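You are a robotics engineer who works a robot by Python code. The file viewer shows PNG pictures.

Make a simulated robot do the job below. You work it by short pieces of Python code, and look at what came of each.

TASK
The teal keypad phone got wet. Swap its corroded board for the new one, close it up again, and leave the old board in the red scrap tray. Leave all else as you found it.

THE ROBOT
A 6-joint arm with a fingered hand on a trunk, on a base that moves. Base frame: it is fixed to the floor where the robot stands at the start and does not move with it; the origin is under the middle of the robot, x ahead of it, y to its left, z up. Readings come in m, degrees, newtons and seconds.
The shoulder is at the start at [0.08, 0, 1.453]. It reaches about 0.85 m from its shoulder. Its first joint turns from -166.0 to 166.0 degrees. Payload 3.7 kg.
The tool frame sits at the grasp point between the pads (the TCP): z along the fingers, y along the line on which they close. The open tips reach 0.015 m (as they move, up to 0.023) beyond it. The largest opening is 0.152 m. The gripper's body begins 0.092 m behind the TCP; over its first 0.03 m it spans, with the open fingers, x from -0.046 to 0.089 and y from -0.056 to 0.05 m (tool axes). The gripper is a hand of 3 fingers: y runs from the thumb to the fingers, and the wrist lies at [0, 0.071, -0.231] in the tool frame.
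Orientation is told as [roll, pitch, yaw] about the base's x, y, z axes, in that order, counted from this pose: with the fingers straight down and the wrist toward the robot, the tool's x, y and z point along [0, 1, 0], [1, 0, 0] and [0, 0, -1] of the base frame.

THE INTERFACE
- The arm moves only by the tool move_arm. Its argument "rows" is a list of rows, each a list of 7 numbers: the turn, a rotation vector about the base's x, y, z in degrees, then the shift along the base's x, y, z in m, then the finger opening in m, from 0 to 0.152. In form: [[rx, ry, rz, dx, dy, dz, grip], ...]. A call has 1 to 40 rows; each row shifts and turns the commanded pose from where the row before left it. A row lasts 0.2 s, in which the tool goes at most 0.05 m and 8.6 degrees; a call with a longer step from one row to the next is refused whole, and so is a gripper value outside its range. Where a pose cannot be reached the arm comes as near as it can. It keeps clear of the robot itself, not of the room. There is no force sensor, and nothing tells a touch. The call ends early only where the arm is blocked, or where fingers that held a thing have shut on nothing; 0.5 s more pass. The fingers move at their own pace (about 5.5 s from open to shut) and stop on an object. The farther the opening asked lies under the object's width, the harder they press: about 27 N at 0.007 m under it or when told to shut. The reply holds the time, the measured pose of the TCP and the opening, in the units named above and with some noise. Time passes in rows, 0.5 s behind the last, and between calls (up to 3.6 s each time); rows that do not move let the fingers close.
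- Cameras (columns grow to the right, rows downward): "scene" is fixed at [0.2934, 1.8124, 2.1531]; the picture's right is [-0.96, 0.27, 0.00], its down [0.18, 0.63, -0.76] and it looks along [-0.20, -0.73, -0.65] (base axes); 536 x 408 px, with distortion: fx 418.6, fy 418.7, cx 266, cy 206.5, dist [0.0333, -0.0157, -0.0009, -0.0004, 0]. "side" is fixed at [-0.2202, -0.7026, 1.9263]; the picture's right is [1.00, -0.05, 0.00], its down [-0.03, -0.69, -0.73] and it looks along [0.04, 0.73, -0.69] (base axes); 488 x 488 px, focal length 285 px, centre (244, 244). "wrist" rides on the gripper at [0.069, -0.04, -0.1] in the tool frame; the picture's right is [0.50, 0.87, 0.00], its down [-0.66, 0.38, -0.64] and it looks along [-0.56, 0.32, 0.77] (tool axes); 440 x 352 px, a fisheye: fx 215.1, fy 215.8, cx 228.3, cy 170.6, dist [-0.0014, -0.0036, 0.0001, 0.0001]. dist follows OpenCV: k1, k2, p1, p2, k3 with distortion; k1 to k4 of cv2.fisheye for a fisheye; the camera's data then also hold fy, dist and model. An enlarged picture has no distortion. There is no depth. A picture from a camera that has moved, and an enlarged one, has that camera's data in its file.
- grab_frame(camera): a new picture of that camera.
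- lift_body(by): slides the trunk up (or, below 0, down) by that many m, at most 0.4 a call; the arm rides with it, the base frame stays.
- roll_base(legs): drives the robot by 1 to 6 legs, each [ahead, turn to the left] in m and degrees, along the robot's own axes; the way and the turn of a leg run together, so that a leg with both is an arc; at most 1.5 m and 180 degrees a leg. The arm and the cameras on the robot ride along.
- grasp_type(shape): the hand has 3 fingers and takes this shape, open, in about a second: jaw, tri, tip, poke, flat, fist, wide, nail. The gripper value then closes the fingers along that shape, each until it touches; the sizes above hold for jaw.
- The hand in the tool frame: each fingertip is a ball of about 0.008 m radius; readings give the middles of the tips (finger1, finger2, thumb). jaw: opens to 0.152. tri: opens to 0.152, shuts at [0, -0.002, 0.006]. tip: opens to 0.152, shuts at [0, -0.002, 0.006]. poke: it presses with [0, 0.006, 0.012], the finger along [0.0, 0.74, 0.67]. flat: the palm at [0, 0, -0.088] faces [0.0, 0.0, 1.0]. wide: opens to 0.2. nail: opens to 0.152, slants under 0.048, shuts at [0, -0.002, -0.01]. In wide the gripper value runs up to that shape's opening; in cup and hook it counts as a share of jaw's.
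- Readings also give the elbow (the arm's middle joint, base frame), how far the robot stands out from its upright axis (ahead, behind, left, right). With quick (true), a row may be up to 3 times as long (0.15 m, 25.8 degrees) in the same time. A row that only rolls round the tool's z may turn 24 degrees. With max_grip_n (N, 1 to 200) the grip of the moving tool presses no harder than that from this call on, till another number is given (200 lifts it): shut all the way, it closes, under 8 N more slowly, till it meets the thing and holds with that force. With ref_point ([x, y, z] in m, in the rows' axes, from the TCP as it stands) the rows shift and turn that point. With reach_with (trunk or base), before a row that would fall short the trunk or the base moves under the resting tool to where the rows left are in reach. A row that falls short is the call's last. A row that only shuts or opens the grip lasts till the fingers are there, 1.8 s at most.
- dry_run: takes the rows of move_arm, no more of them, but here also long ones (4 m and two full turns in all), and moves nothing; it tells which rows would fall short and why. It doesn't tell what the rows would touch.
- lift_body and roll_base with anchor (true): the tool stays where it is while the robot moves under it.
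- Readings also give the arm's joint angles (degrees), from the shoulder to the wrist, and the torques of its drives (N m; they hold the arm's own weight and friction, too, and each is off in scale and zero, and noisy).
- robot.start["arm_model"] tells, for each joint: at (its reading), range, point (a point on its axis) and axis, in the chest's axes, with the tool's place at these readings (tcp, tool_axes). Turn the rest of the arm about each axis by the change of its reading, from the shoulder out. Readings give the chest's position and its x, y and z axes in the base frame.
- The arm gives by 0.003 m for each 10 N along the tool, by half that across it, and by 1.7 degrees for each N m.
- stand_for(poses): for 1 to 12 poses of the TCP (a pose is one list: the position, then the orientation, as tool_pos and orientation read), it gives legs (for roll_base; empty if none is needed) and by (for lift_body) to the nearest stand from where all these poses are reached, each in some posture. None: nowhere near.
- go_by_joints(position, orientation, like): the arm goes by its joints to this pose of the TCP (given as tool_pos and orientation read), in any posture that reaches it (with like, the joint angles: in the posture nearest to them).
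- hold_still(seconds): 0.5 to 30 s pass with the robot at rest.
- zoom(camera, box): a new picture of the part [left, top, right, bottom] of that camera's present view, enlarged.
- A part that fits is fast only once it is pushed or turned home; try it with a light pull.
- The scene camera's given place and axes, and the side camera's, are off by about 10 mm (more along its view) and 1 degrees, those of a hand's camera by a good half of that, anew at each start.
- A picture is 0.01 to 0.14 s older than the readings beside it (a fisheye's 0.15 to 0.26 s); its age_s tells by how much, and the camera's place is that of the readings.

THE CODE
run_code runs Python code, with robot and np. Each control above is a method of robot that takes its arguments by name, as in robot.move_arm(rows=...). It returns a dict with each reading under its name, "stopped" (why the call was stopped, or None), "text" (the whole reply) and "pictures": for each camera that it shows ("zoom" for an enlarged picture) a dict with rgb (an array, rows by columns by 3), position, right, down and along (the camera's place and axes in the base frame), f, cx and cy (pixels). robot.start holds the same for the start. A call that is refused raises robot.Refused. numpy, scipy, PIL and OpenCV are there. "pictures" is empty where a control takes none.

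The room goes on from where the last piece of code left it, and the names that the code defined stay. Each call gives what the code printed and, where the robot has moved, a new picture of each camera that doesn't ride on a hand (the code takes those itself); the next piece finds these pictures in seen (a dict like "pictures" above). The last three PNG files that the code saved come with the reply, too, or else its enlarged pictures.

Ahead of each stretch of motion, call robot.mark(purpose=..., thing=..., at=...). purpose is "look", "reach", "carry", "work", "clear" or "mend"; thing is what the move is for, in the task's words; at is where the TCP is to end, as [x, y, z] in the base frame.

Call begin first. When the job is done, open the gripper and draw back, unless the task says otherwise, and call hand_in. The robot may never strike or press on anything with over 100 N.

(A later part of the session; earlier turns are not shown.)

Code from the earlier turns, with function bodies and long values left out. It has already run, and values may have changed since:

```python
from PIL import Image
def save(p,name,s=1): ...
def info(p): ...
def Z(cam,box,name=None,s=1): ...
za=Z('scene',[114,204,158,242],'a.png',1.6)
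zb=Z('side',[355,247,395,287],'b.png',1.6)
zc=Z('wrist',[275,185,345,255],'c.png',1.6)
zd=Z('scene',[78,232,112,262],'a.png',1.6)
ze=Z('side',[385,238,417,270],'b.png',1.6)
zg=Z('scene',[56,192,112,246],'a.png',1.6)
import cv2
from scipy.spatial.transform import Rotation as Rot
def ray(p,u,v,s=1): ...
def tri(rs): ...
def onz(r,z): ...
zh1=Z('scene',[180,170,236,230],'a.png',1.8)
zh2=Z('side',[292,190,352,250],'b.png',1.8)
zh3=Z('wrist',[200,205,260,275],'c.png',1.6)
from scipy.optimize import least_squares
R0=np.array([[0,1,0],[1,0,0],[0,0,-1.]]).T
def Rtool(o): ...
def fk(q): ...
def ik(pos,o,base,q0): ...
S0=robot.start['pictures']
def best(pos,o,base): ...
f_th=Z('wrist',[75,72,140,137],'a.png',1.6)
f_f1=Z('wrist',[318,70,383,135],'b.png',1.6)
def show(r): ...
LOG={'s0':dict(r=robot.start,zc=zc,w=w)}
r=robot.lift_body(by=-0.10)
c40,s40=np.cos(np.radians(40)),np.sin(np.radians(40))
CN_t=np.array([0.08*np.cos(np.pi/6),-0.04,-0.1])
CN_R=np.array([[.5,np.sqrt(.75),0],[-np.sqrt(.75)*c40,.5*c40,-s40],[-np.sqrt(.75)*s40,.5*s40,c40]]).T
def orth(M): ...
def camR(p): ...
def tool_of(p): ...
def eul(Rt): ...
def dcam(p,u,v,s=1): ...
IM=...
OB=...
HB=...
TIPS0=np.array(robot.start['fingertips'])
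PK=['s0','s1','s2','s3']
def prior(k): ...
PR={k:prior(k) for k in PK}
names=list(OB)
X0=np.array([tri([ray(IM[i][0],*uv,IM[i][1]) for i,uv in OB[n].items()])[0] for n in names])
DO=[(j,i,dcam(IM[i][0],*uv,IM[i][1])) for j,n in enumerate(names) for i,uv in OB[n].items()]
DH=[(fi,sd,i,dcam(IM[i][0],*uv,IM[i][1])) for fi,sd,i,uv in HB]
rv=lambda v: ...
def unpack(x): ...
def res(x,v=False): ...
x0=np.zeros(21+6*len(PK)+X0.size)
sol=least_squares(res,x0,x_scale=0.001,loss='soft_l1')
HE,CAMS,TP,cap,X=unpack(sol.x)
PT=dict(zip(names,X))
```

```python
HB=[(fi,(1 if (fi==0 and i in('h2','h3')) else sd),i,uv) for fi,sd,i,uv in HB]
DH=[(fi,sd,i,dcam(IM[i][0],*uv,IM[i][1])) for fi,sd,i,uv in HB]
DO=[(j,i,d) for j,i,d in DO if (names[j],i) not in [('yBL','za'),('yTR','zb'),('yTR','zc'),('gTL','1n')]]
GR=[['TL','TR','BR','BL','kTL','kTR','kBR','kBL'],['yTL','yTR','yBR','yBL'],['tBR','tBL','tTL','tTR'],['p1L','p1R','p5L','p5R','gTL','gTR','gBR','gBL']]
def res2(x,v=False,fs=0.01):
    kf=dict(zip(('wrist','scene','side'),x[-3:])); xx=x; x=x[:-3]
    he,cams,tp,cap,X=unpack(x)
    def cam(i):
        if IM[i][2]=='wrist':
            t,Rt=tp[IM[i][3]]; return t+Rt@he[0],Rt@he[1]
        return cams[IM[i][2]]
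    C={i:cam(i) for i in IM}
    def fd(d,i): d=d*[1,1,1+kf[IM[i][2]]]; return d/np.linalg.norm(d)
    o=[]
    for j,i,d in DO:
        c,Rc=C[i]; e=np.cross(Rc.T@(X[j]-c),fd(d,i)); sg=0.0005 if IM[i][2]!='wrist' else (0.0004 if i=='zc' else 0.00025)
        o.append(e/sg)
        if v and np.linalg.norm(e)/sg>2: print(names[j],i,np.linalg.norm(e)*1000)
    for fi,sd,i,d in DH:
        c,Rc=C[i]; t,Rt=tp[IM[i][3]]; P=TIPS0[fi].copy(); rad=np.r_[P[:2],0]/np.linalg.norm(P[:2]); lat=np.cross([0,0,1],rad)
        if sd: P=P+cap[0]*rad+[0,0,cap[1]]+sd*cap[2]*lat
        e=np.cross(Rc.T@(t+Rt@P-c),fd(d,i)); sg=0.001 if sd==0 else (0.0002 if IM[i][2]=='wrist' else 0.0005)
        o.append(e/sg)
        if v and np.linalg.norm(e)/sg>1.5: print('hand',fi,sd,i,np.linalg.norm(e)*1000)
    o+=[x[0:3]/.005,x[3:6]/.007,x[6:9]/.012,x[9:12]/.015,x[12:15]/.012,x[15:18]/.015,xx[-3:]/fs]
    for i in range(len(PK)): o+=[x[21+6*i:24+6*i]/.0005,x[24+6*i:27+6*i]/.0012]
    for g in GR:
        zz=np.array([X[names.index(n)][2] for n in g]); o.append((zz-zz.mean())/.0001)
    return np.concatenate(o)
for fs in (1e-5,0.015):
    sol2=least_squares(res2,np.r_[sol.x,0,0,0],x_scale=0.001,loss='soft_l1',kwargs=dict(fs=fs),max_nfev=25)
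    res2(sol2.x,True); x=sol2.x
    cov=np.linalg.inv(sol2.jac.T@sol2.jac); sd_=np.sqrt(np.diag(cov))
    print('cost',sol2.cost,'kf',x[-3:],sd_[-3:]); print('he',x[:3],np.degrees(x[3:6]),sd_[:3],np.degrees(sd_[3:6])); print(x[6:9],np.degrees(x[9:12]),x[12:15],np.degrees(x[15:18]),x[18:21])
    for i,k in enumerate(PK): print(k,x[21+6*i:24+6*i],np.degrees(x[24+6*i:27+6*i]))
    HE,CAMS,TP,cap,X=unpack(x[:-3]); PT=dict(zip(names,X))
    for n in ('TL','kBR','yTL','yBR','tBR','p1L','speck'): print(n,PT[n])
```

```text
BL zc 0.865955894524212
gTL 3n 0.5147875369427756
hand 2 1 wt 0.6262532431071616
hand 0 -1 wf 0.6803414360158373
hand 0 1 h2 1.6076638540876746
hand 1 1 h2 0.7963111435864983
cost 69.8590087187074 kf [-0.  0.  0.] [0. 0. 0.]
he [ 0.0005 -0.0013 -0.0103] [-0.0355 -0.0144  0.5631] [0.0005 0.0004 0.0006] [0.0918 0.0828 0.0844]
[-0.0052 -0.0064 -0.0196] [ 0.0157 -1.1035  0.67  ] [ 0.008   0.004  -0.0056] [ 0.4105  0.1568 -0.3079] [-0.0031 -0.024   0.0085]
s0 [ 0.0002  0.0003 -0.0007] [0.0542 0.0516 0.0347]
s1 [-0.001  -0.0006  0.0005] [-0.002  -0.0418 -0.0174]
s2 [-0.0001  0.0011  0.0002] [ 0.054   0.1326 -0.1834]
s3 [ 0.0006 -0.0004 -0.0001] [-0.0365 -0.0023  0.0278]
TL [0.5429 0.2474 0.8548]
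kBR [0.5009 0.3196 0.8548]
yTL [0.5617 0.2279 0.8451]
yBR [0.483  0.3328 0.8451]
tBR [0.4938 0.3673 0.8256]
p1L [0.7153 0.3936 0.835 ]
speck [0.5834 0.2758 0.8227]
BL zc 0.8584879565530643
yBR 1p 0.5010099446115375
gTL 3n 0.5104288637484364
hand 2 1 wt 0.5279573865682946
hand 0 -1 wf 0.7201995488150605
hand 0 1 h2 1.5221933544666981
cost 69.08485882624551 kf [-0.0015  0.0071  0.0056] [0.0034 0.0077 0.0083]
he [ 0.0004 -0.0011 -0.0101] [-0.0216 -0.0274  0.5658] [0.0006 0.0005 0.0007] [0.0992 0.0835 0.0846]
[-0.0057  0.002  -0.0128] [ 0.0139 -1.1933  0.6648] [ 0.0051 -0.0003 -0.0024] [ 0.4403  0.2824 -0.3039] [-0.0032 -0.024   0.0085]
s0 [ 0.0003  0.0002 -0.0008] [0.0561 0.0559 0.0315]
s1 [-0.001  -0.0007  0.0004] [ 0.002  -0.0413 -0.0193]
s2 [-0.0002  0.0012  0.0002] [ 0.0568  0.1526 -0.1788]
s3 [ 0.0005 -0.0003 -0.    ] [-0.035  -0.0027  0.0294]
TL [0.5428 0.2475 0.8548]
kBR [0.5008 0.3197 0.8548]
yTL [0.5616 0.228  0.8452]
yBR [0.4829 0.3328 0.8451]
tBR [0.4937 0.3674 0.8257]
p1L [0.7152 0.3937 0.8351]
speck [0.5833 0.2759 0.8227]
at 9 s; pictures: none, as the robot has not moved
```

```python
sol2=least_squares(res2,np.r_[sol.x,0,0,0],x_scale=0.001,loss='soft_l1',kwargs=dict(fs=1e-5),max_nfev=25)
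HE,CAMS,TP,cap,X=unpack(sol2.x[:-3]); PT=dict(zip(names,X))
YAW=10.85
RF=Rot.from_euler('z',YAW,degrees=True).as_matrix()
OF=np.mean([PT[n] for n in('yTL','yTR','yBR','yBL')],0)*[1,1,0]; print(OF)
toF=lambda P:(np.array(P)-OF)@RF
toW=lambda P:np.array(P)@RF.T+OF
for n in names: print(n,(toF(PT[n])*1000).round(1))
def wcam(tp): return tp[0]+tp[1]@HE[0],tp[1]@HE[1]
def proj(p,C,P):
    d=(np.array(P,float)-C[0])@C[1]; x=d[...,0]/d[...,2]; y=d[...,1]/d[...,2]
    if p.get('model')=='fisheye':
        r=np.hypot(x,y)+1e-12; th=np.arctan(r); k=p['dist']; s=th*(1+k[0]*th**2+k[1]*th**4+k[2]*th**6+k[3]*th**8)/r; x=x*s;y=y*s
    return np.stack([p['f']*x+p['cx'],p.get('fy',p['f'])*y+p['cy']],-1)
def cray(p,C,u,v,s=1): return C[0],C[1]@dcam(p,u,v,s)
def ortho(p,C,z,a0,a1,b0,b1,k=8,grid=5):
    # top view in the phone frame (mm): right=+a, up=+b
    A,B=np.meshgrid(a0+(np.arange(int((a1-a0)*k))+.5)/k,b1-(np.arange(int((b1-b0)*k))+.5)/k)
    ps=p if isinstance(p,list) else [p]
    im=None
    for p in ps:
        uv=proj(p,C,toW(np.stack([A/1000,B/1000,np.full_like(A,z)],-1))).astype(np.float32)
        i2=cv2.remap(p['rgb'],uv[...,0],uv[...,1],cv2.INTER_CUBIC)
        m=(uv[...,0]>1)&(uv[...,1]>1)&(uv[...,0]<p['rgb'].shape[1]-2)&(uv[...,1]<p['rgb'].shape[0]-2)
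        if im is None: im=i2
        else: im[m]=i2[m]
    if grid:
        for a in range(int(np.ceil(a0/grid))*grid,int(a1)+1,grid):
            for b in range(int(np.ceil(b0/grid))*grid,int(b1)+1,grid):
                cv2.circle(im,(int((a-a0)*k),int((b1-b)*k)),1,(255,0,255),-1)
            if a%10==0: cv2.putText(im,str(a),(int((a-a0)*k)-10,12),0,.4,(255,255,0),1)
        for b in range(int(np.ceil(b0/10))*10,int(b1)+1,10): cv2.putText(im,str(b),(0,int((b1-b)*k)+4),0,.4,(255,255,0),1)
    return im
def sv(im,name): Image.fromarray(im).save(name)
def up(p,s): return cv2.resize(p['rgb'],None,fx=s,fy=s,interpolation=cv2.INTER_CUBIC)
def poly(im,p,C,P,s,col=(255,0,255),closed=True):
    uv=(proj(p,C,P)+.5)*s-.5; cv2.polylines(im,[np.round(uv*16).astype(np.int32)],closed,col,1,cv2.LINE_AA,4)
def ball(im,p,C,c,s,rad=.008,col=(255,0,255)):
    n=c-C[0];n/=np.linalg.norm(n);u=np.cross(n,[1,0,0]);u/=np.linalg.norm(u);v=np.cross(n,u);t=np.linspace(0,2*np.pi,40)[:,None]
    poly(im,p,C,c+rad*(np.cos(t)*u+np.sin(t)*v),s,col)
ims=[]
for p,fi in((f_th,2),(zh3,1),(f_f1,0)):
    im=up(p,1); ball(im,p,wcam(TP['s0']),TP['s0'][0]+TP['s0'][1]@TIPS0[fi],1); ims.append(im)
sv(np.hstack(ims),'a.png')
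sv(ortho([LOG['s3']['ph1'],LOG['s3']['ph2']],wcam(TP['s3']),.8548,-40,40,-65,65,8),'b.png')
```

```text
[0.5223 0.2803 0.    ]
TL [ 14.  -36.2 854.8]
TR [-14.2 -36.3 854.8]
BR [-14.2  -5.2 854.8]
BL [ 14.   -5.1 854.8]
kTL [ 13.5   8.1 854.8]
kTR [-13.4   8.  854.8]
kBR [-13.6  42.6 854.8]
kBL [ 13.4  42.6 854.8]
yTL [ 28.8 -58.9 845.1]
yTR [-29.1 -58.9 845.1]
yBR [-28.7  59.  845.1]
yBL [ 29.   58.8 845.1]
tBR [-11.6  90.8 825.6]
tBL [ 11.2  90.7 825.7]
tTL [ 11.2 -90.6 825.7]
tTR [-11.4 -90.6 825.7]
p1L [210.9  75.  835. ]
p1R [190.6  74.9 835. ]
p5L [210.9 105.2 835. ]
p5R [190.5 105.4 835. ]
gTL [214.2  26.1 835. ]
gTR [186.9  27.1 835.1]
gBR [187.2  59.2 835. ]
gBL [213.9  59.  835. ]
speck [ 59.1 -15.9 822.7]
at 9 s; pictures: a.png, b.png
```

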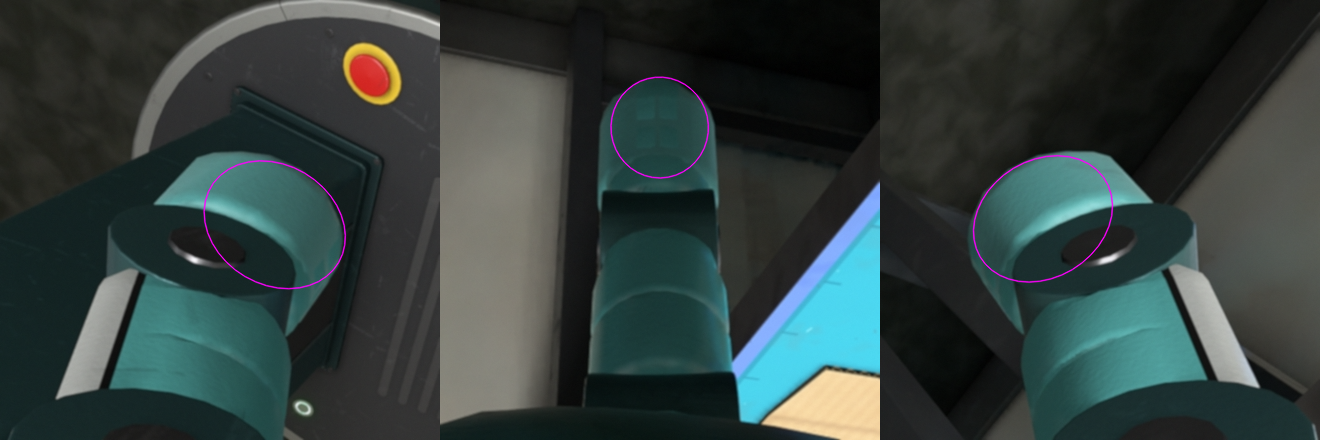

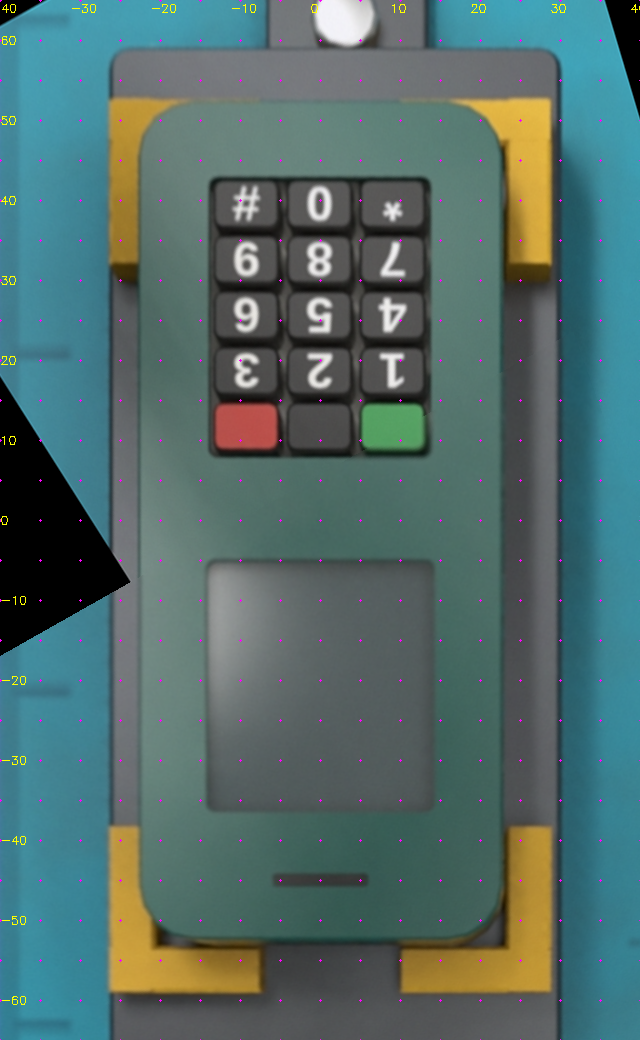

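```python
def elev(p,C,axis,val,u0,u1,z0,z1,k=12,gain=1.0):
    U,Zz=np.meshgrid(u0+(np.arange(int((u1-u0)*k))+.5)/k,z1-(np.arange(int((z1-z0)*k))+.5)/k)
    V=np.full_like(U,val); P=np.stack([V,U,Zz] if axis=='a' else [U,V,Zz],-1)/1000
    uv=proj(p,C,toW(P)).astype(np.float32); im=cv2.remap(p['rgb'],uv[...,0],uv[...,1],cv2.INTER_CUBIC)
    im=(255*(im/255.)**(1/gain)).astype(np.uint8)
    for z in range(int(z0),int(z1)+1):
        if z%2==0:
            for u in range(int(np.ceil(u0/5))*5,int(u1),5): cv2.circle(im,(int((u-u0)*k),int((z1-z)*k)),1,(255,0,255),-1)
            cv2.putText(im,str(z),(0,int((z1-z)*k)+4),0,.4,(255,255,0),1)
    for u in range(int(np.ceil(u0/10))*10,int(u1),10): cv2.putText(im,str(u),(int((u-u0)*k)-8,im.shape[0]-3),0,.4,(255,255,0),1)
    return im
sv(np.vstack([elev(LOG['s1']['ph'],wcam(TP['s1']),'b',52.5,-40,40,832,860,gain=1.6),elev(za,CAMS['scene'],'b',52.5,-40,40,832,860,gain=1.6),elev(zc,wcam(TP['s0']),'a',-22.8,-25,55,832,860,gain=1.6)]),'a.png')
sv(np.hstack([ortho(LOG['s2']['nb'],wcam(TP['s2']),.835,165,235,10,125,8),ortho(LOG['s1']['nb'],wcam(TP['s1']),.835,165,235,10,125,8)]),'b.png')
tr=LOG['s1']['tr']
for a,b in [((286,305),(581,443)),((82,470),(549,313)),((522,581),(187,418)),((746,438),(216,552))]:
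    Xt,e=tri([cray(tr,wcam(TP['s1']),*a,2),cray(zg,CAMS['scene'],*b,1.6)]); print(toF(Xt)*1000,e*1000)
sv(ortho(zg,CAMS['scene'],.8475,120,330,-230,-30,4,10),'c.png')
```

```text
[163.4333 -30.9652 845.5768] [0.565 0.565]
[ 162.4925 -109.0762  846.7341] [0.1055 0.1055]
[ 293.7988 -112.6767  845.064 ] [0.3796 0.3796]
[292.1338 -32.7243 845.2373] [0.0712 0.0712]
at 9 s; pictures: a.png, b.png, c.png
```

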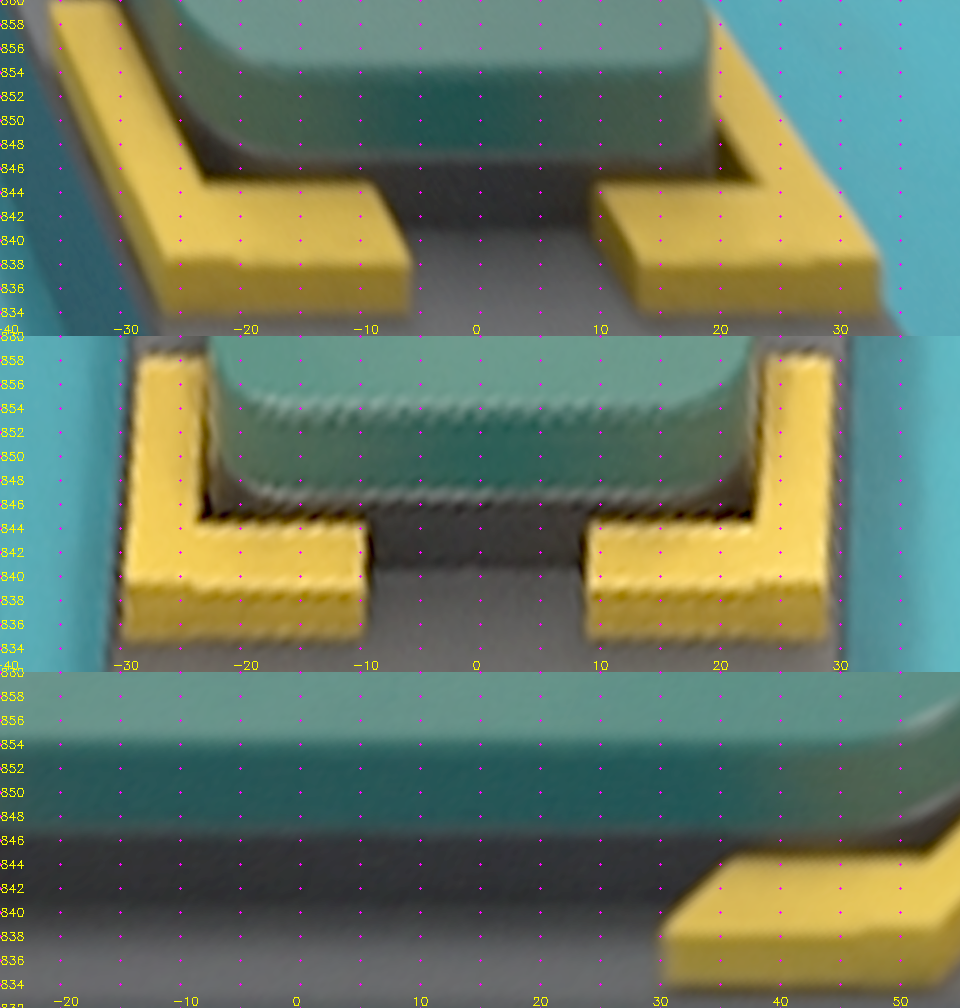

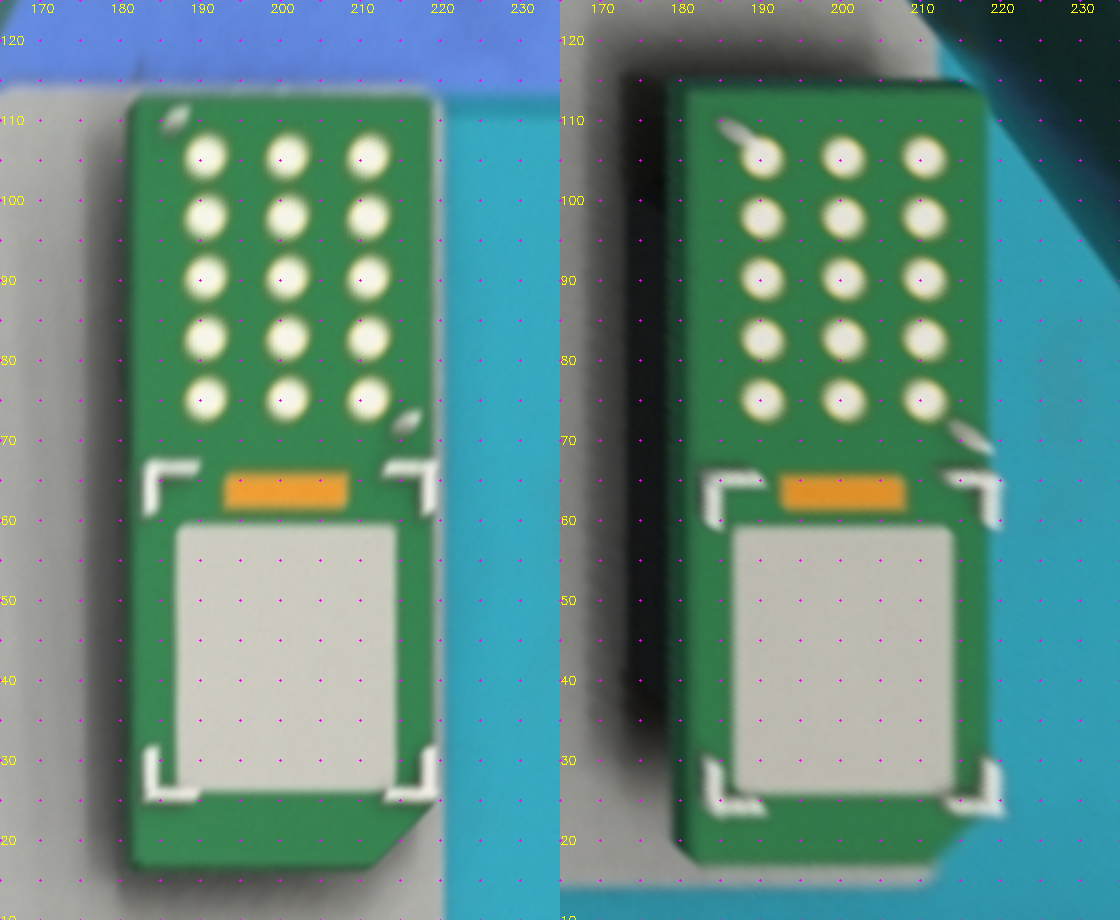

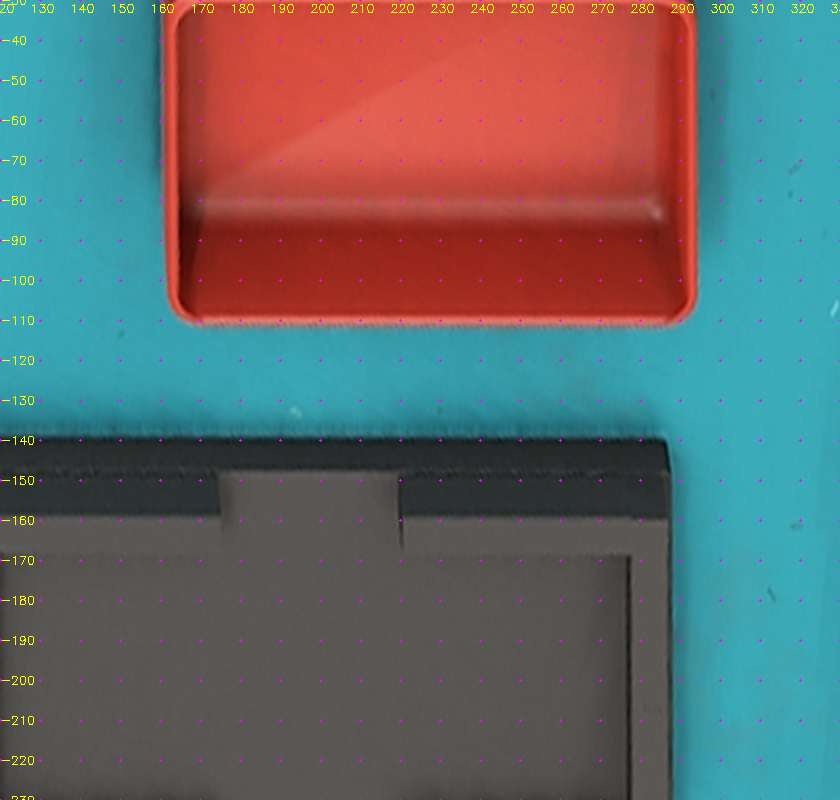

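```python
ST=dict(grip=0.152,pose=TP['s3'],r=r)
HIST=[]
def F_of(tp):
    e=eul(RF.T@tp[1]); e[2]=(e[2]%360)-180
    return np.r_[toF(tp[0])*1000,e]
def rd_pose(r): return np.array(r['tool_pos']),Rtool(r['orientation'])
def seg(d,n,g0,g1=None,rot=(0,0,0),ease=False):
    # d in mm and rot in degrees, both in the phone frame
    g1=g0 if g1 is None else g1
    s=np.linspace(0,1,n+1); w=(1-np.cos(np.pi*s))/2*0.6+0.4*s if ease else s
    dW=RF@np.array(d,float)/1000; rW=RF@np.array(rot,float)
    return [[*(rW*(w[i+1]-w[i])),*(dW*(w[i+1]-w[i])),g0+(g1-g0)*s[i+1]] for i in range(n)]
def go(rows,**k):
    rows=[[float(v) for v in x] for x in rows]
    r=robot.move_arm(rows=rows,**k); ST['r']=r; ST['grip']=rows[-1][-1]; ST['pose']=rd_pose(r); HIST.append((rows,r))
    print('stopped:',r['stopped'],'| t',r['clock'],'| F pose',F_of(ST['pose']).round(2),'| grip',r['grip_width'],'chest z',r['chest position'][2])
    ft=np.array(r['fingertips'])*1000
    print('  tips',ft.round(1).tolist(),'r',np.hypot(ft[:,0],ft[:,1]).round(1)); print('  q',r['joint angles'],'tau',r['joint torques'])
    return r
print(F_of(TP['s3']))
cur=F_of(TP['s3'])
tgt=np.array([-10.3,0,876.])
robot.mark(purpose='reach',thing='front cover of the teal keypad phone',at=toW([-.0103,0,.859]).tolist())
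r=go(seg(tgt-cur[:3],12,0.146,0.082,rot=(0,0,-cur[5]),ease=True))
print(r['text']); print(r['pictures'].keys())
w=robot.grab_frame(camera='wrist')['pictures']['wrist']; save(w,'a.png',2)
Z('scene',[108,190,160,242],'b.png',2);
```

```text
[-16.7317   6.6433 921.2654   0.0796   0.0025   0.1136]
stopped: None | t 11.6 | F pose [-10.05  -0.3  874.3    0.1    0.     0.05] | grip 0.08 chest z 1.354
  tips [[41.3, 24.3, 5.9], [-42.3, 24.0, 5.5], [-0.4, -47.8, 5.6]] r [47.9 48.6 47.8]
  q [-50.9, -0.1, 0.0, 118.4, -28.3, -89.0, -139.4] tau [-0.16, 5.15, 1.22, 4.53, -0.58, 0.57, 0.0]
clock: 11.6
tool_pos: [0.5125, 0.2781, 0.8743]
orientation: [0.1, 0.0, -169.1]
grip_width: 0.08
shape: jaw
fingertips: [[0.0413, 0.0243, 0.0059], [-0.0423, 0.024, 0.0055], [-0.0004, -0.0478, 0.0056]]
joint angles: [-50.9, -0.1, 0.0, 118.4, -28.3, -89.0, -139.4]
joint torques: [-0.16, 5.15, 1.22, 4.53, -0.58, 0.57, 0.0]
elbow: [0.313, 0.0554, 1.0146]
joints allow a turn about the tool's z of: [40.0, -30.0]
trunk travel left (down, up): [-0.714, 0.126]
robot x, y, heading: [0.219, 0.0167, 7.6]
stands out: [0.41, 0.268, 0.304, 0.304]
chest position: [0.2167, 0.0149, 1.354]
chest axes: [[0.9911, 0.1335, 0.0], [-0.1335, 0.9911, 0.0], [0.0, 0.0, 1.0]]
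dict_keys([])
at 12 s; pictures: scene, side, a.png, b.png
```

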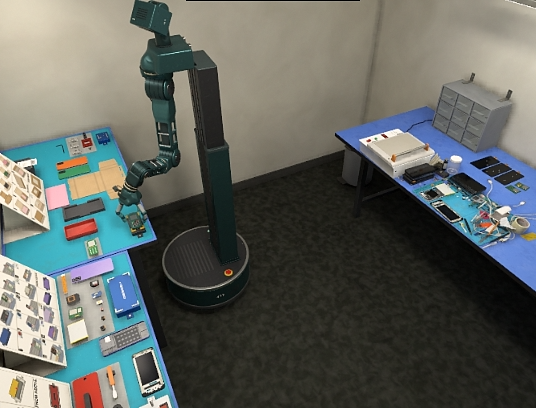

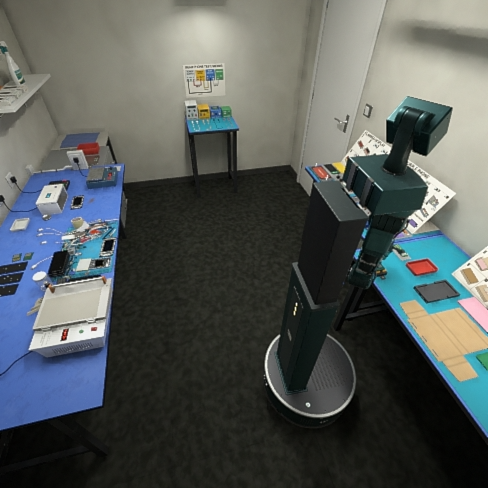

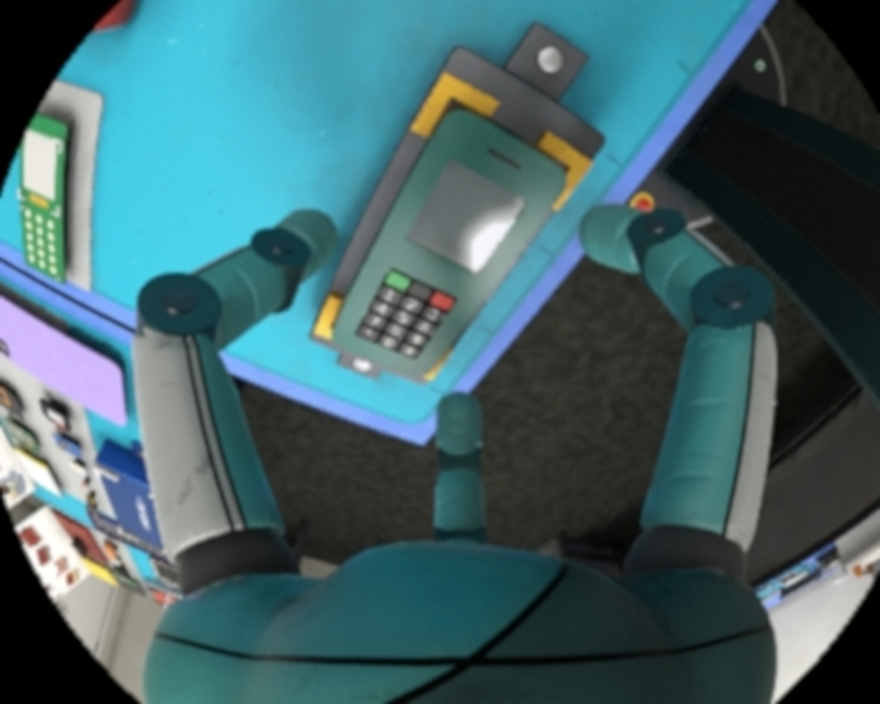

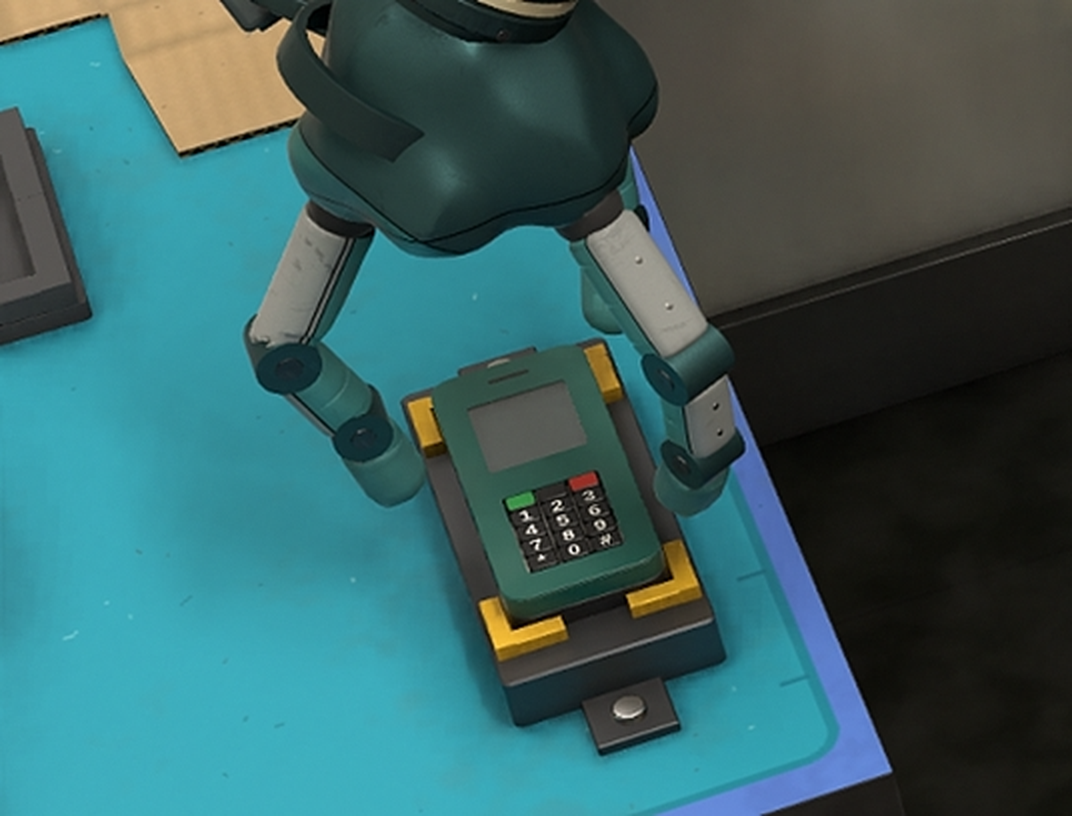

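```python
from scipy.ndimage import map_coordinates, gaussian_filter1d
WF={k:v for k,v in w.items()}
def zoom_on(C,Pf,half=16,cam='wrist'):
    # enlarged picture round a phone-frame point (mm)
    Pf=np.array(Pf,float); h=np.broadcast_to(half,2)
    P=toW((Pf+np.array([[sx*h[0],sy*h[1],0] for sx in(-1,1) for sy in(-1,1)]))/1000)
    pp=WF if cam=='wrist' else S0[cam]
    uv=proj(pp,C,P); a=uv.min(0);b=uv.max(0); H,W=pp['rgb'].shape[:2]
    box=[max(0,a[0]),max(0,a[1]),min(W,b[0]),min(H,b[1])]
    if box[2]-box[0]<8 or box[3]-box[1]<8: return None
    return Z(cam,[int(round(v)) for v in box])
def edge_obs(pics,C,segs,search=1.5,step=1.5,pred=None,thr=6):
    # segs: (P0,P1) in world metres, the inside lies to the left of P0->P1 seen from above
    out=[]
    for si,(A,B) in enumerate(segs):
        L=np.linalg.norm(B-A); t=(B-A)/L; n=np.cross([0,0,1],t)
        for s in np.arange(step/2000,L,step/1000):
            P=A+t*s; off=np.linspace(-search-.6,search+.6,int((2*search+1.2)/.05)+1)
            bestp=None
            for p in pics:
                uv=proj(p,C,P+off[:,None]*n/1000); H,W=p['rgb'].shape[:2]
                if uv.min()>3 and uv[:,0].max()<W-4 and uv[:,1].max()<H-4 and (bestp is None or p['f']>bestp['f']): bestp=p
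            if bestp is None: continue
            p=bestp; prof=0
            for ds in(-.4,0,.4):
                uv=proj(p,C,P+t*ds/1000+off[:,None]*n/1000)
                prof=prof+np.stack([map_coordinates(p['rgb'][...,c].astype(np.float32),[uv[:,1],uv[:,0]],order=1) for c in range(3)],1)/3
            g=np.linalg.norm(gaussian_filter1d(prof,2.5,axis=0,order=1),axis=1)*10
            cand=[i for i in range(12,len(g)-12) if g[i]>=g[i-1] and g[i]>g[i+1] and g[i]>thr and (pred is None or pred(prof[i+11],prof[i-11]))]
            if not cand: continue
            i=max(cand,key=lambda i:g[i]); di=.5*(g[i-1]-g[i+1])/(g[i-1]-2*g[i]+g[i+1])
            Q=P+n*(off[i]+di*.05)/1000; d=(Q-C[0])@C[1]; out.append((si,d/np.linalg.norm(d)))
    return out
def line_res(obs,C,segs):
    si=np.array([o[0] for o in obs]); D=np.array([o[1] for o in obs])@C[1].T
    A=np.array([s[0] for s in segs])[si];B=np.array([s[1] for s in segs])[si]
    n=np.cross(D,B-A); n/=np.linalg.norm(n,axis=1)[:,None]; return np.sum(n*(A-C[0]),1)*1000
def ysegs(ha=28.9,hb=58.9,la=9.5,lb=39.5,z=845.1,wd=5.6):
    S=[]
    for sa in(1,-1):
        for sb in(1,-1):
            for (p,q) in [((ha-wd+1,lb),(ha-.8,lb)),((ha,lb+1),(ha,hb-1)),((ha-1,hb),(la+1,hb)),((la,hb-.8),(la,hb-wd+1))]:
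                P=[toW(np.array([sa*x,sb*y,z])/1000) for x,y in(p,q)]
                S.append(P if sa*sb>0 else P[::-1])
    return S
isy=lambda c:(c[0]-c[2])>0.35*c[0] and c[0]>70 and c[1]>0.55*c[0]
def far_only(segs,C):
    # edges whose side wall is turned away from the camera
    return [s for s in segs if np.dot(np.cross([0,0,1],s[1]-s[0]),C[0]-s[0])>0]
def snap(extra=()):
    w=robot.grab_frame(camera='wrist')['pictures']['wrist']; t,Rt=tool_of(w); t2,R2=rd_pose(ST['r'])
    tp=((t+t2)/2,orth(Rt+R2)); C=wcam(tp)
    pics=[zoom_on(C,(sa*19,sb*46,845),(15,18)) for sa in(1,-1) for sb in(1,-1)]+[zoom_on(C,p,h) for p,h in extra]
    return dict(w=w,prior=tp,pics=[p for p in pics if p is not None],r=ST['r'])
def rect(a0,a1,b0,b1,z,m=1.5):
    c=[(a0,b0),(a1,b0),(a1,b1),(a0,b1)];S=[]
    for i in range(4):
        p=np.array([*c[i],z],float);q=np.array([*c[(i+1)%4],z],float);t=(q-p)/np.linalg.norm(q-p); S.append([p+m*t,q-m*t])
    return S
segW=lambda S:[[toW(np.array(p)/1000) for p in s] for s in S]
s4=snap([((0,25,855),(26,22)),((0,-20,855),(26,22))]); LOG['s4']=s4
C=wcam(s4['prior']); print(F_of(s4['prior']))
sv(np.hstack([ortho(s4['pics'],C,.8548,-35,35,-65,65,8),ortho(s4['pics'][::-1],C,.8451,-35,35,-65,65,8)]),'a.png')
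# measure the yellow stops' edges in the calibrated views
for k,ps in(('s1',['ph']),('s2',['ph1','ph2']),('s3',['ph1','ph2'])):
    C=wcam(TP[k]); S=ysegs(); ob=edge_obs([LOG[k][n] for n in ps],C,S,pred=lambda i,o:isy(i) and i[0]>o[0]+25)
    e=line_res(ob,C,S); si=np.array([o[0] for o in ob]); print(k,{int(j):round(float(np.median(e[si==j])),2) for j in set(si)})
```

```text
[ -9.6968   0.2091 874.6583   0.0023  -0.0722   0.0252]
s1 {0: -0.04, 1: -0.02, 2: -0.32, 3: -0.15, 9: -0.5, 10: -0.33, 11: -0.24, 13: -0.46, 14: -0.47}
s2 {1: -0.27, 2: -0.13, 3: -0.14, 5: -0.29, 6: 0.05, 7: -0.2, 9: -0.29, 10: -0.14, 11: -0.01, 13: -0.42, 14: 0.01, 15: 0.0}
s3 {1: -0.27, 2: 0.01, 5: -0.31, 6: 0.04, 7: -0.12, 9: -0.23, 10: -0.1, 13: -0.22, 14: 0.01, 15: -0.14}
at 12 s; pictures: a.png
```

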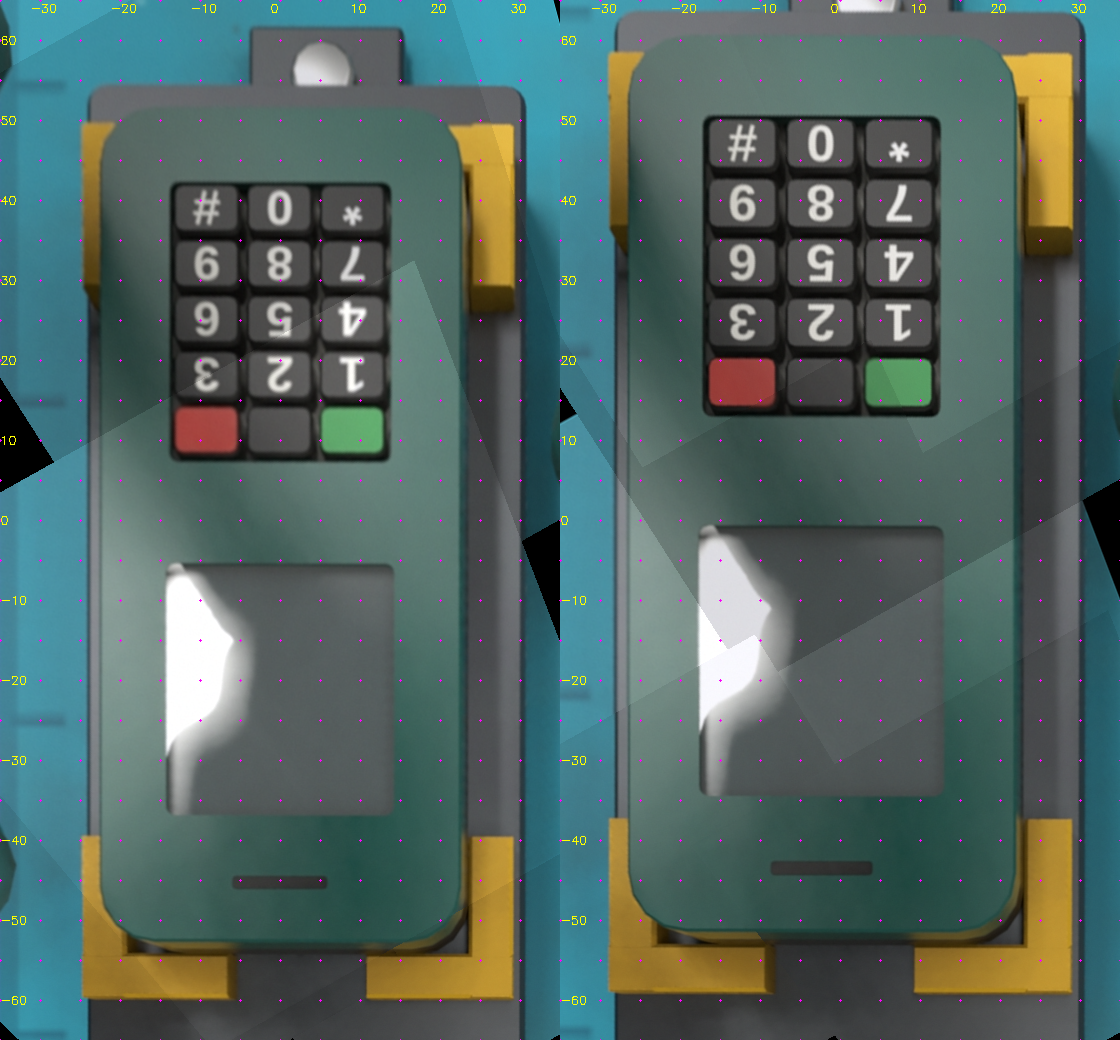

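```python
YS=ysegs(29.2,58.95,9.4,37.1)
ypred=lambda i,o:isy(i) and i[0]>o[0]+25
def locate(s,segs=None,pred=ypred,v=True):
    segs=YS if segs is None else segs
    pr=s['prior']; x=np.zeros(6); mk=lambda x:(pr[0]+x[:3]/1000,rv(np.radians(x[3:]))@pr[1])
    for search in(1.8,0.6):
        ob=edge_obs(s['pics'],wcam(mk(x)),segs,search=search,pred=pred)
        f=lambda x:np.r_[line_res(ob,wcam(mk(x)),segs)/.25,x[:3]/.8,x[3:]/.07]
        x=least_squares(f,x,loss='soft_l1').x
    s['pose']=mk(x); s['C']=wcam(s['pose']); e=line_res(ob,s['C'],segs); si=np.array([o[0] for o in ob])
    if v: print('located',F_of(s['pose']).round(2),'prior',F_of(pr).round(2),'n',len(ob),{int(j):round(float(np.median(e[si==j])),2) for j in set(si)})
    return F_of(s['pose'])
cur=locate(s4)
def fit_part(s,segsF,x0,pred=None,sig=(3,3,1,2,2,3),searches=(1.5,.5),thr=6,C=None,v=True,step=1.0):
    # part pose (a,b,z,rx,ry,rz) in the phone frame from its edges (part coordinates, mm)
    C=s['C'] if C is None else C; x0=np.array(x0,float); x=x0.copy()
    mk=lambda x:segW([[x[:3]+rv(np.radians(x[3:]))@np.array(p) for p in sg] for sg in segsF])
    for search in searches:
        ob=edge_obs(s['pics'],C,mk(x),search=search,pred=pred,thr=thr,step=step)
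        x=least_squares(lambda x:np.r_[line_res(ob,C,mk(x))/.15,(x-x0)/np.array(sig)],x,loss='soft_l1').x
    e=line_res(ob,C,mk(x)); si=np.array([o[0] for o in ob])
    if v: print('part',x.round(2),'n',len(ob),{int(j):(round(float(np.median(e[si==j])),2),int((si==j).sum())) for j in set(si)})
    return x
COV=rect(-22.8,22.8,-52.5,52.5,0,8)+rect(-13.8,13.8,7.9,42.9,0,2)+rect(-14.3,14.3,-36.4,-5.1,0,2)
xc=fit_part(s4,COV,[0,0,854.8,0,0,0],sig=(3,3,.01,.01,.01,1),searches=(.7,.4),thr=3)
s3=dict(pics=[LOG['s3']['ph1'],LOG['s3']['ph2']],prior=TP['s3']); locate(s3)
xc=fit_part(s3,COV,[0,0,854.8,0,0,0],sig=(3,3,.01,.01,.01,1),searches=(.7,.4),thr=3)
ims=[]
for fi in (2,1,0):
    P=s4['pose'][0]+s4['pose'][1]@np.array(ST['r']['fingertips'][fi]); p=zoom_on(s4['C'],toF(P)*1000,14)
    im=up(p,1); ball(im,p,s4['C'],P,1); ims.append(im)
sv(np.hstack(ims),'a.png')
p=Z('scene',[114,206,152,236]); im=up(p,2)
for fi in range(3): ball(im,p,CAMS['scene'],s4['pose'][0]+s4['pose'][1]@np.array(ST['r']['fingertips'][fi]),2)
for sg in YS: poly(im,p,CAMS['scene'],np.array(sg),2,closed=False)
sv(im,'b.png')
```

```text
located [ -9.55   0.26 875.51   0.06  -0.11   0.07] prior [ -9.7    0.21 874.66   0.    -0.07   0.03] n 98 {0: 0.21, 1: 0.0, 2: -0.1, 4: 0.05, 5: 0.06, 6: -0.03, 7: -0.09, 8: 0.33, 9: 0.09, 10: -0.2, 12: -0.02, 13: 0.1, 14: -0.04, 15: 0.13}
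part [ -0.02  -0.11 854.79   0.01  -0.    -0.03] n 452 {0: (-0.01, 30), 1: (0.3, 89), 2: (0.03, 30), 3: (0.1, 89), 4: (-0.03, 24), 5: (-0.13, 31), 6: (-0.1, 24), 7: (-0.13, 31), 8: (-0.17, 25), 9: (-0.05, 27), 10: (-0.2, 25), 11: (-0.05, 27)}
located [-16.73   6.53 921.41   0.08   0.     0.1 ] prior [-16.73   6.64 921.27   0.08   0.     0.11] n 107 {0: 0.12, 1: 0.02, 2: 0.05, 4: -0.02, 5: -0.01, 6: -0.04, 7: -0.04, 8: 0.16, 9: 0.03, 10: -0.04, 12: -0.04, 13: 0.02, 14: -0.07, 15: -0.01}
part [ -0.05  -0.05 854.79  -0.    -0.     0.01] n 450 {0: (0.2, 30), 1: (0.27, 89), 2: (-0.03, 30), 3: (0.22, 87), 4: (-0.1, 24), 5: (-0.14, 31), 6: (-0.0, 24), 7: (-0.16, 31), 8: (-0.2, 25), 9: (-0.1, 27), 10: (-0.18, 25), 11: (0.03, 27)}
at 12 s; pictures: a.png, b.png
```

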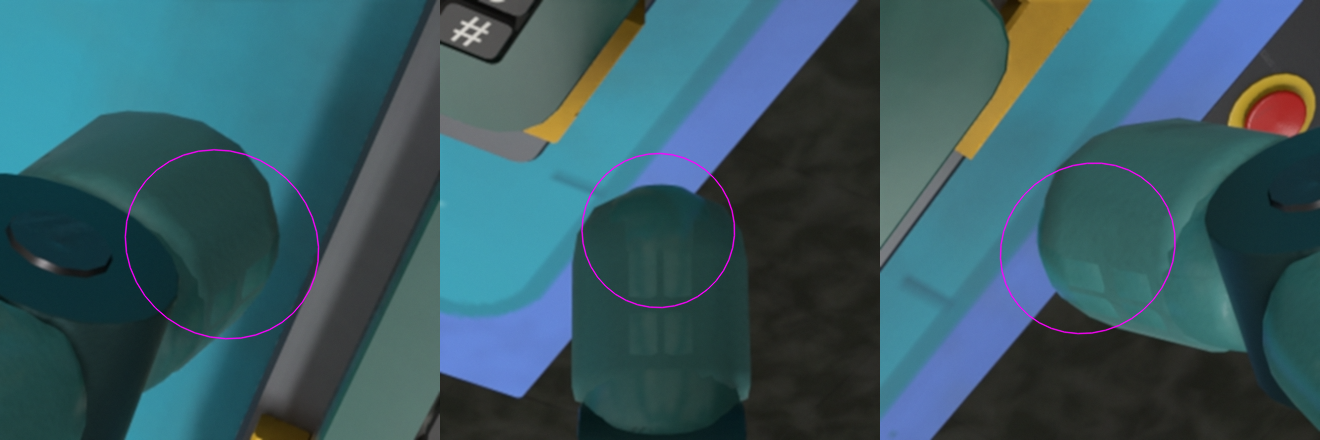

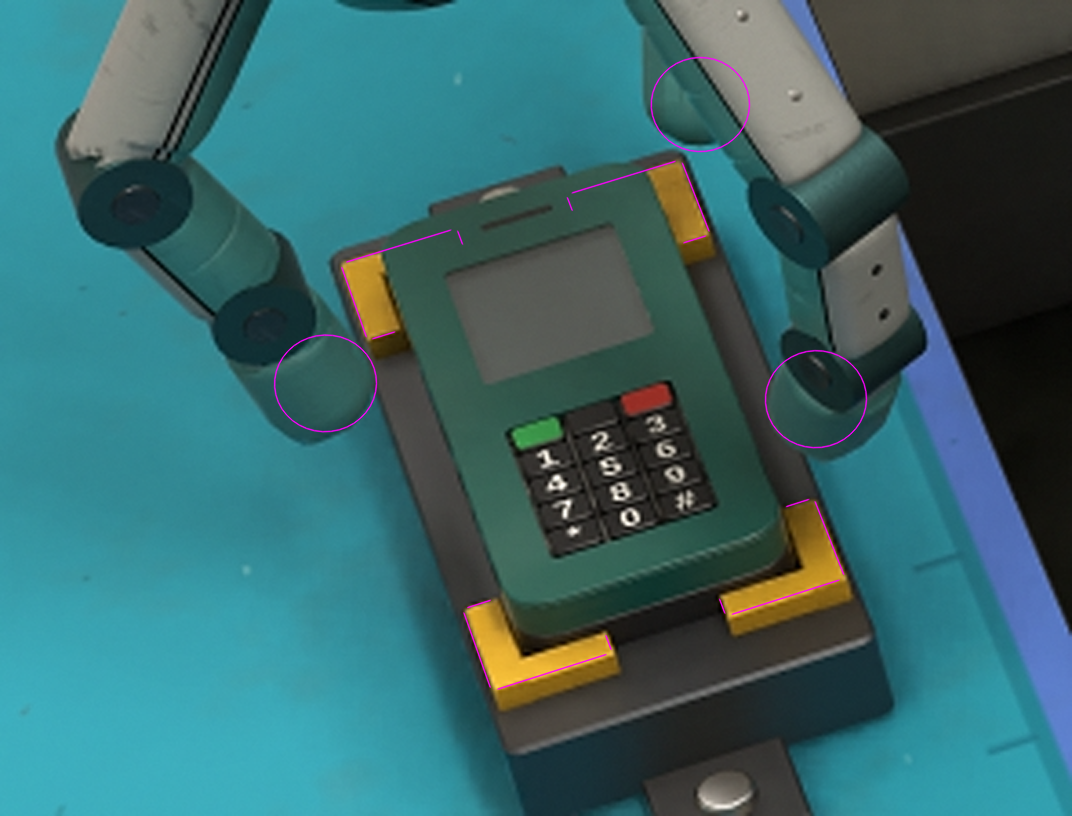

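```python
def rest(t=0.5):
    r=robot.hold_still(seconds=t); ST['r']=r; ST['pose']=rd_pose(r)
    ft=np.array(r['fingertips'])*1000
    print('rest t',r['clock'],F_of(ST['pose']).round(2),'grip',r['grip_width'],ft.round(1).tolist(),np.hypot(ft[:,0],ft[:,1]).round(1),'tau',r['joint torques']); return r
def tipview(s,name):
    ims=[]
    for fi in (2,1,0):
        P=s['pose'][0]+s['pose'][1]@np.array(ST['r']['fingertips'][fi]); p=zoom_on(s['C'],toF(P)*1000,14)
        im=up(p,1); ball(im,p,s['C'],P,1); ims.append(im)
    sv(np.hstack(ims),name)
rest()
s4=snap([((0,25,855),(26,22)),((0,-20,855),(26,22))]); LOG['s4']=s4
cur=locate(s4); tipview(s4,'a.png')
```

```text
rest t 12.1 [-10.05  -0.3  874.2    0.1    0.     0.05] grip 0.0804 [[41.3, 24.3, 5.9], [-42.3, 24.0, 5.5], [-0.1, -50.1, 6.2]] [47.9 48.6 50.1] tau [0.29, 5.57, 1.2, 4.73, -0.56, 0.56, -0.03]
located [ -9.75   0.35 875.07   0.08  -0.11   0.07] prior [ -9.74   0.21 874.6    0.01  -0.07   0.03] n 98 {0: 0.2, 1: 0.0, 2: -0.09, 4: 0.04, 5: 0.06, 6: -0.03, 7: -0.09, 8: 0.34, 9: 0.08, 10: -0.21, 12: -0.03, 13: 0.12, 14: -0.05, 15: 0.13}
at 12 s; pictures: scene, side, a.png
```

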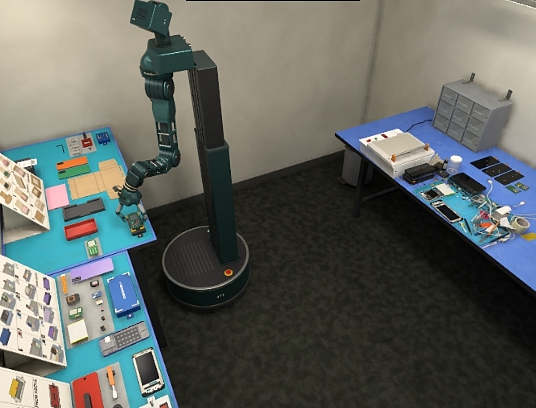

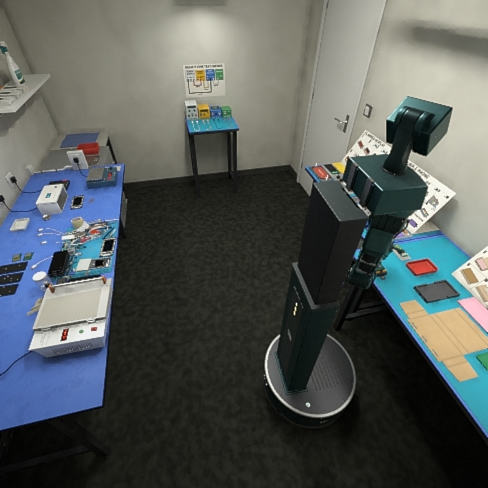

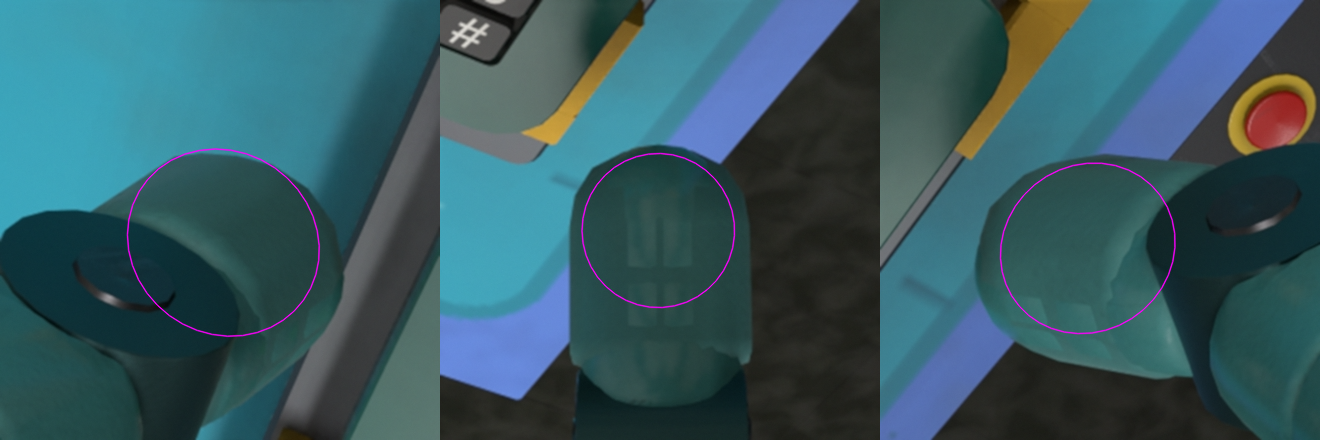

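```python
rest()
s4=snap([((0,25,855),(26,22)),((0,-20,855),(26,22))]); LOG['s4']=s4
cur=locate(s4); tipview(s4,'a.png')
def sceneview(s,name,box=[114,206,152,236]):
    p=Z('scene',box); im=up(p,2)
    for fi in range(3): ball(im,p,CAMS['scene'],s['pose'][0]+s['pose'][1]@np.array(ST['r']['fingertips'][fi]),2)
    sv(im,name); return p
sceneview(s4,'b.png');
```

```text
rest t 12.6 [-10.05  -0.3  874.3    0.1    0.     0.05] grip 0.0807 [[41.3, 24.3, 5.9], [-42.3, 24.0, 5.5], [-0.1, -50.1, 6.2]] [47.9 48.6 50.1] tau [0.17, 5.63, 1.25, 4.54, -0.53, 0.54, -0.03]
located [ -9.74   0.33 875.11   0.07  -0.11   0.06] prior [ -9.73   0.26 874.65   0.    -0.07   0.03] n 98 {0: 0.19, 1: 0.0, 2: -0.09, 4: 0.04, 5: 0.06, 6: -0.03, 7: -0.08, 8: 0.34, 9: 0.08, 10: -0.21, 12: -0.03, 13: 0.11, 14: -0.05, 15: 0.12}
at 13 s; pictures: scene, side, a.png, b.png
```

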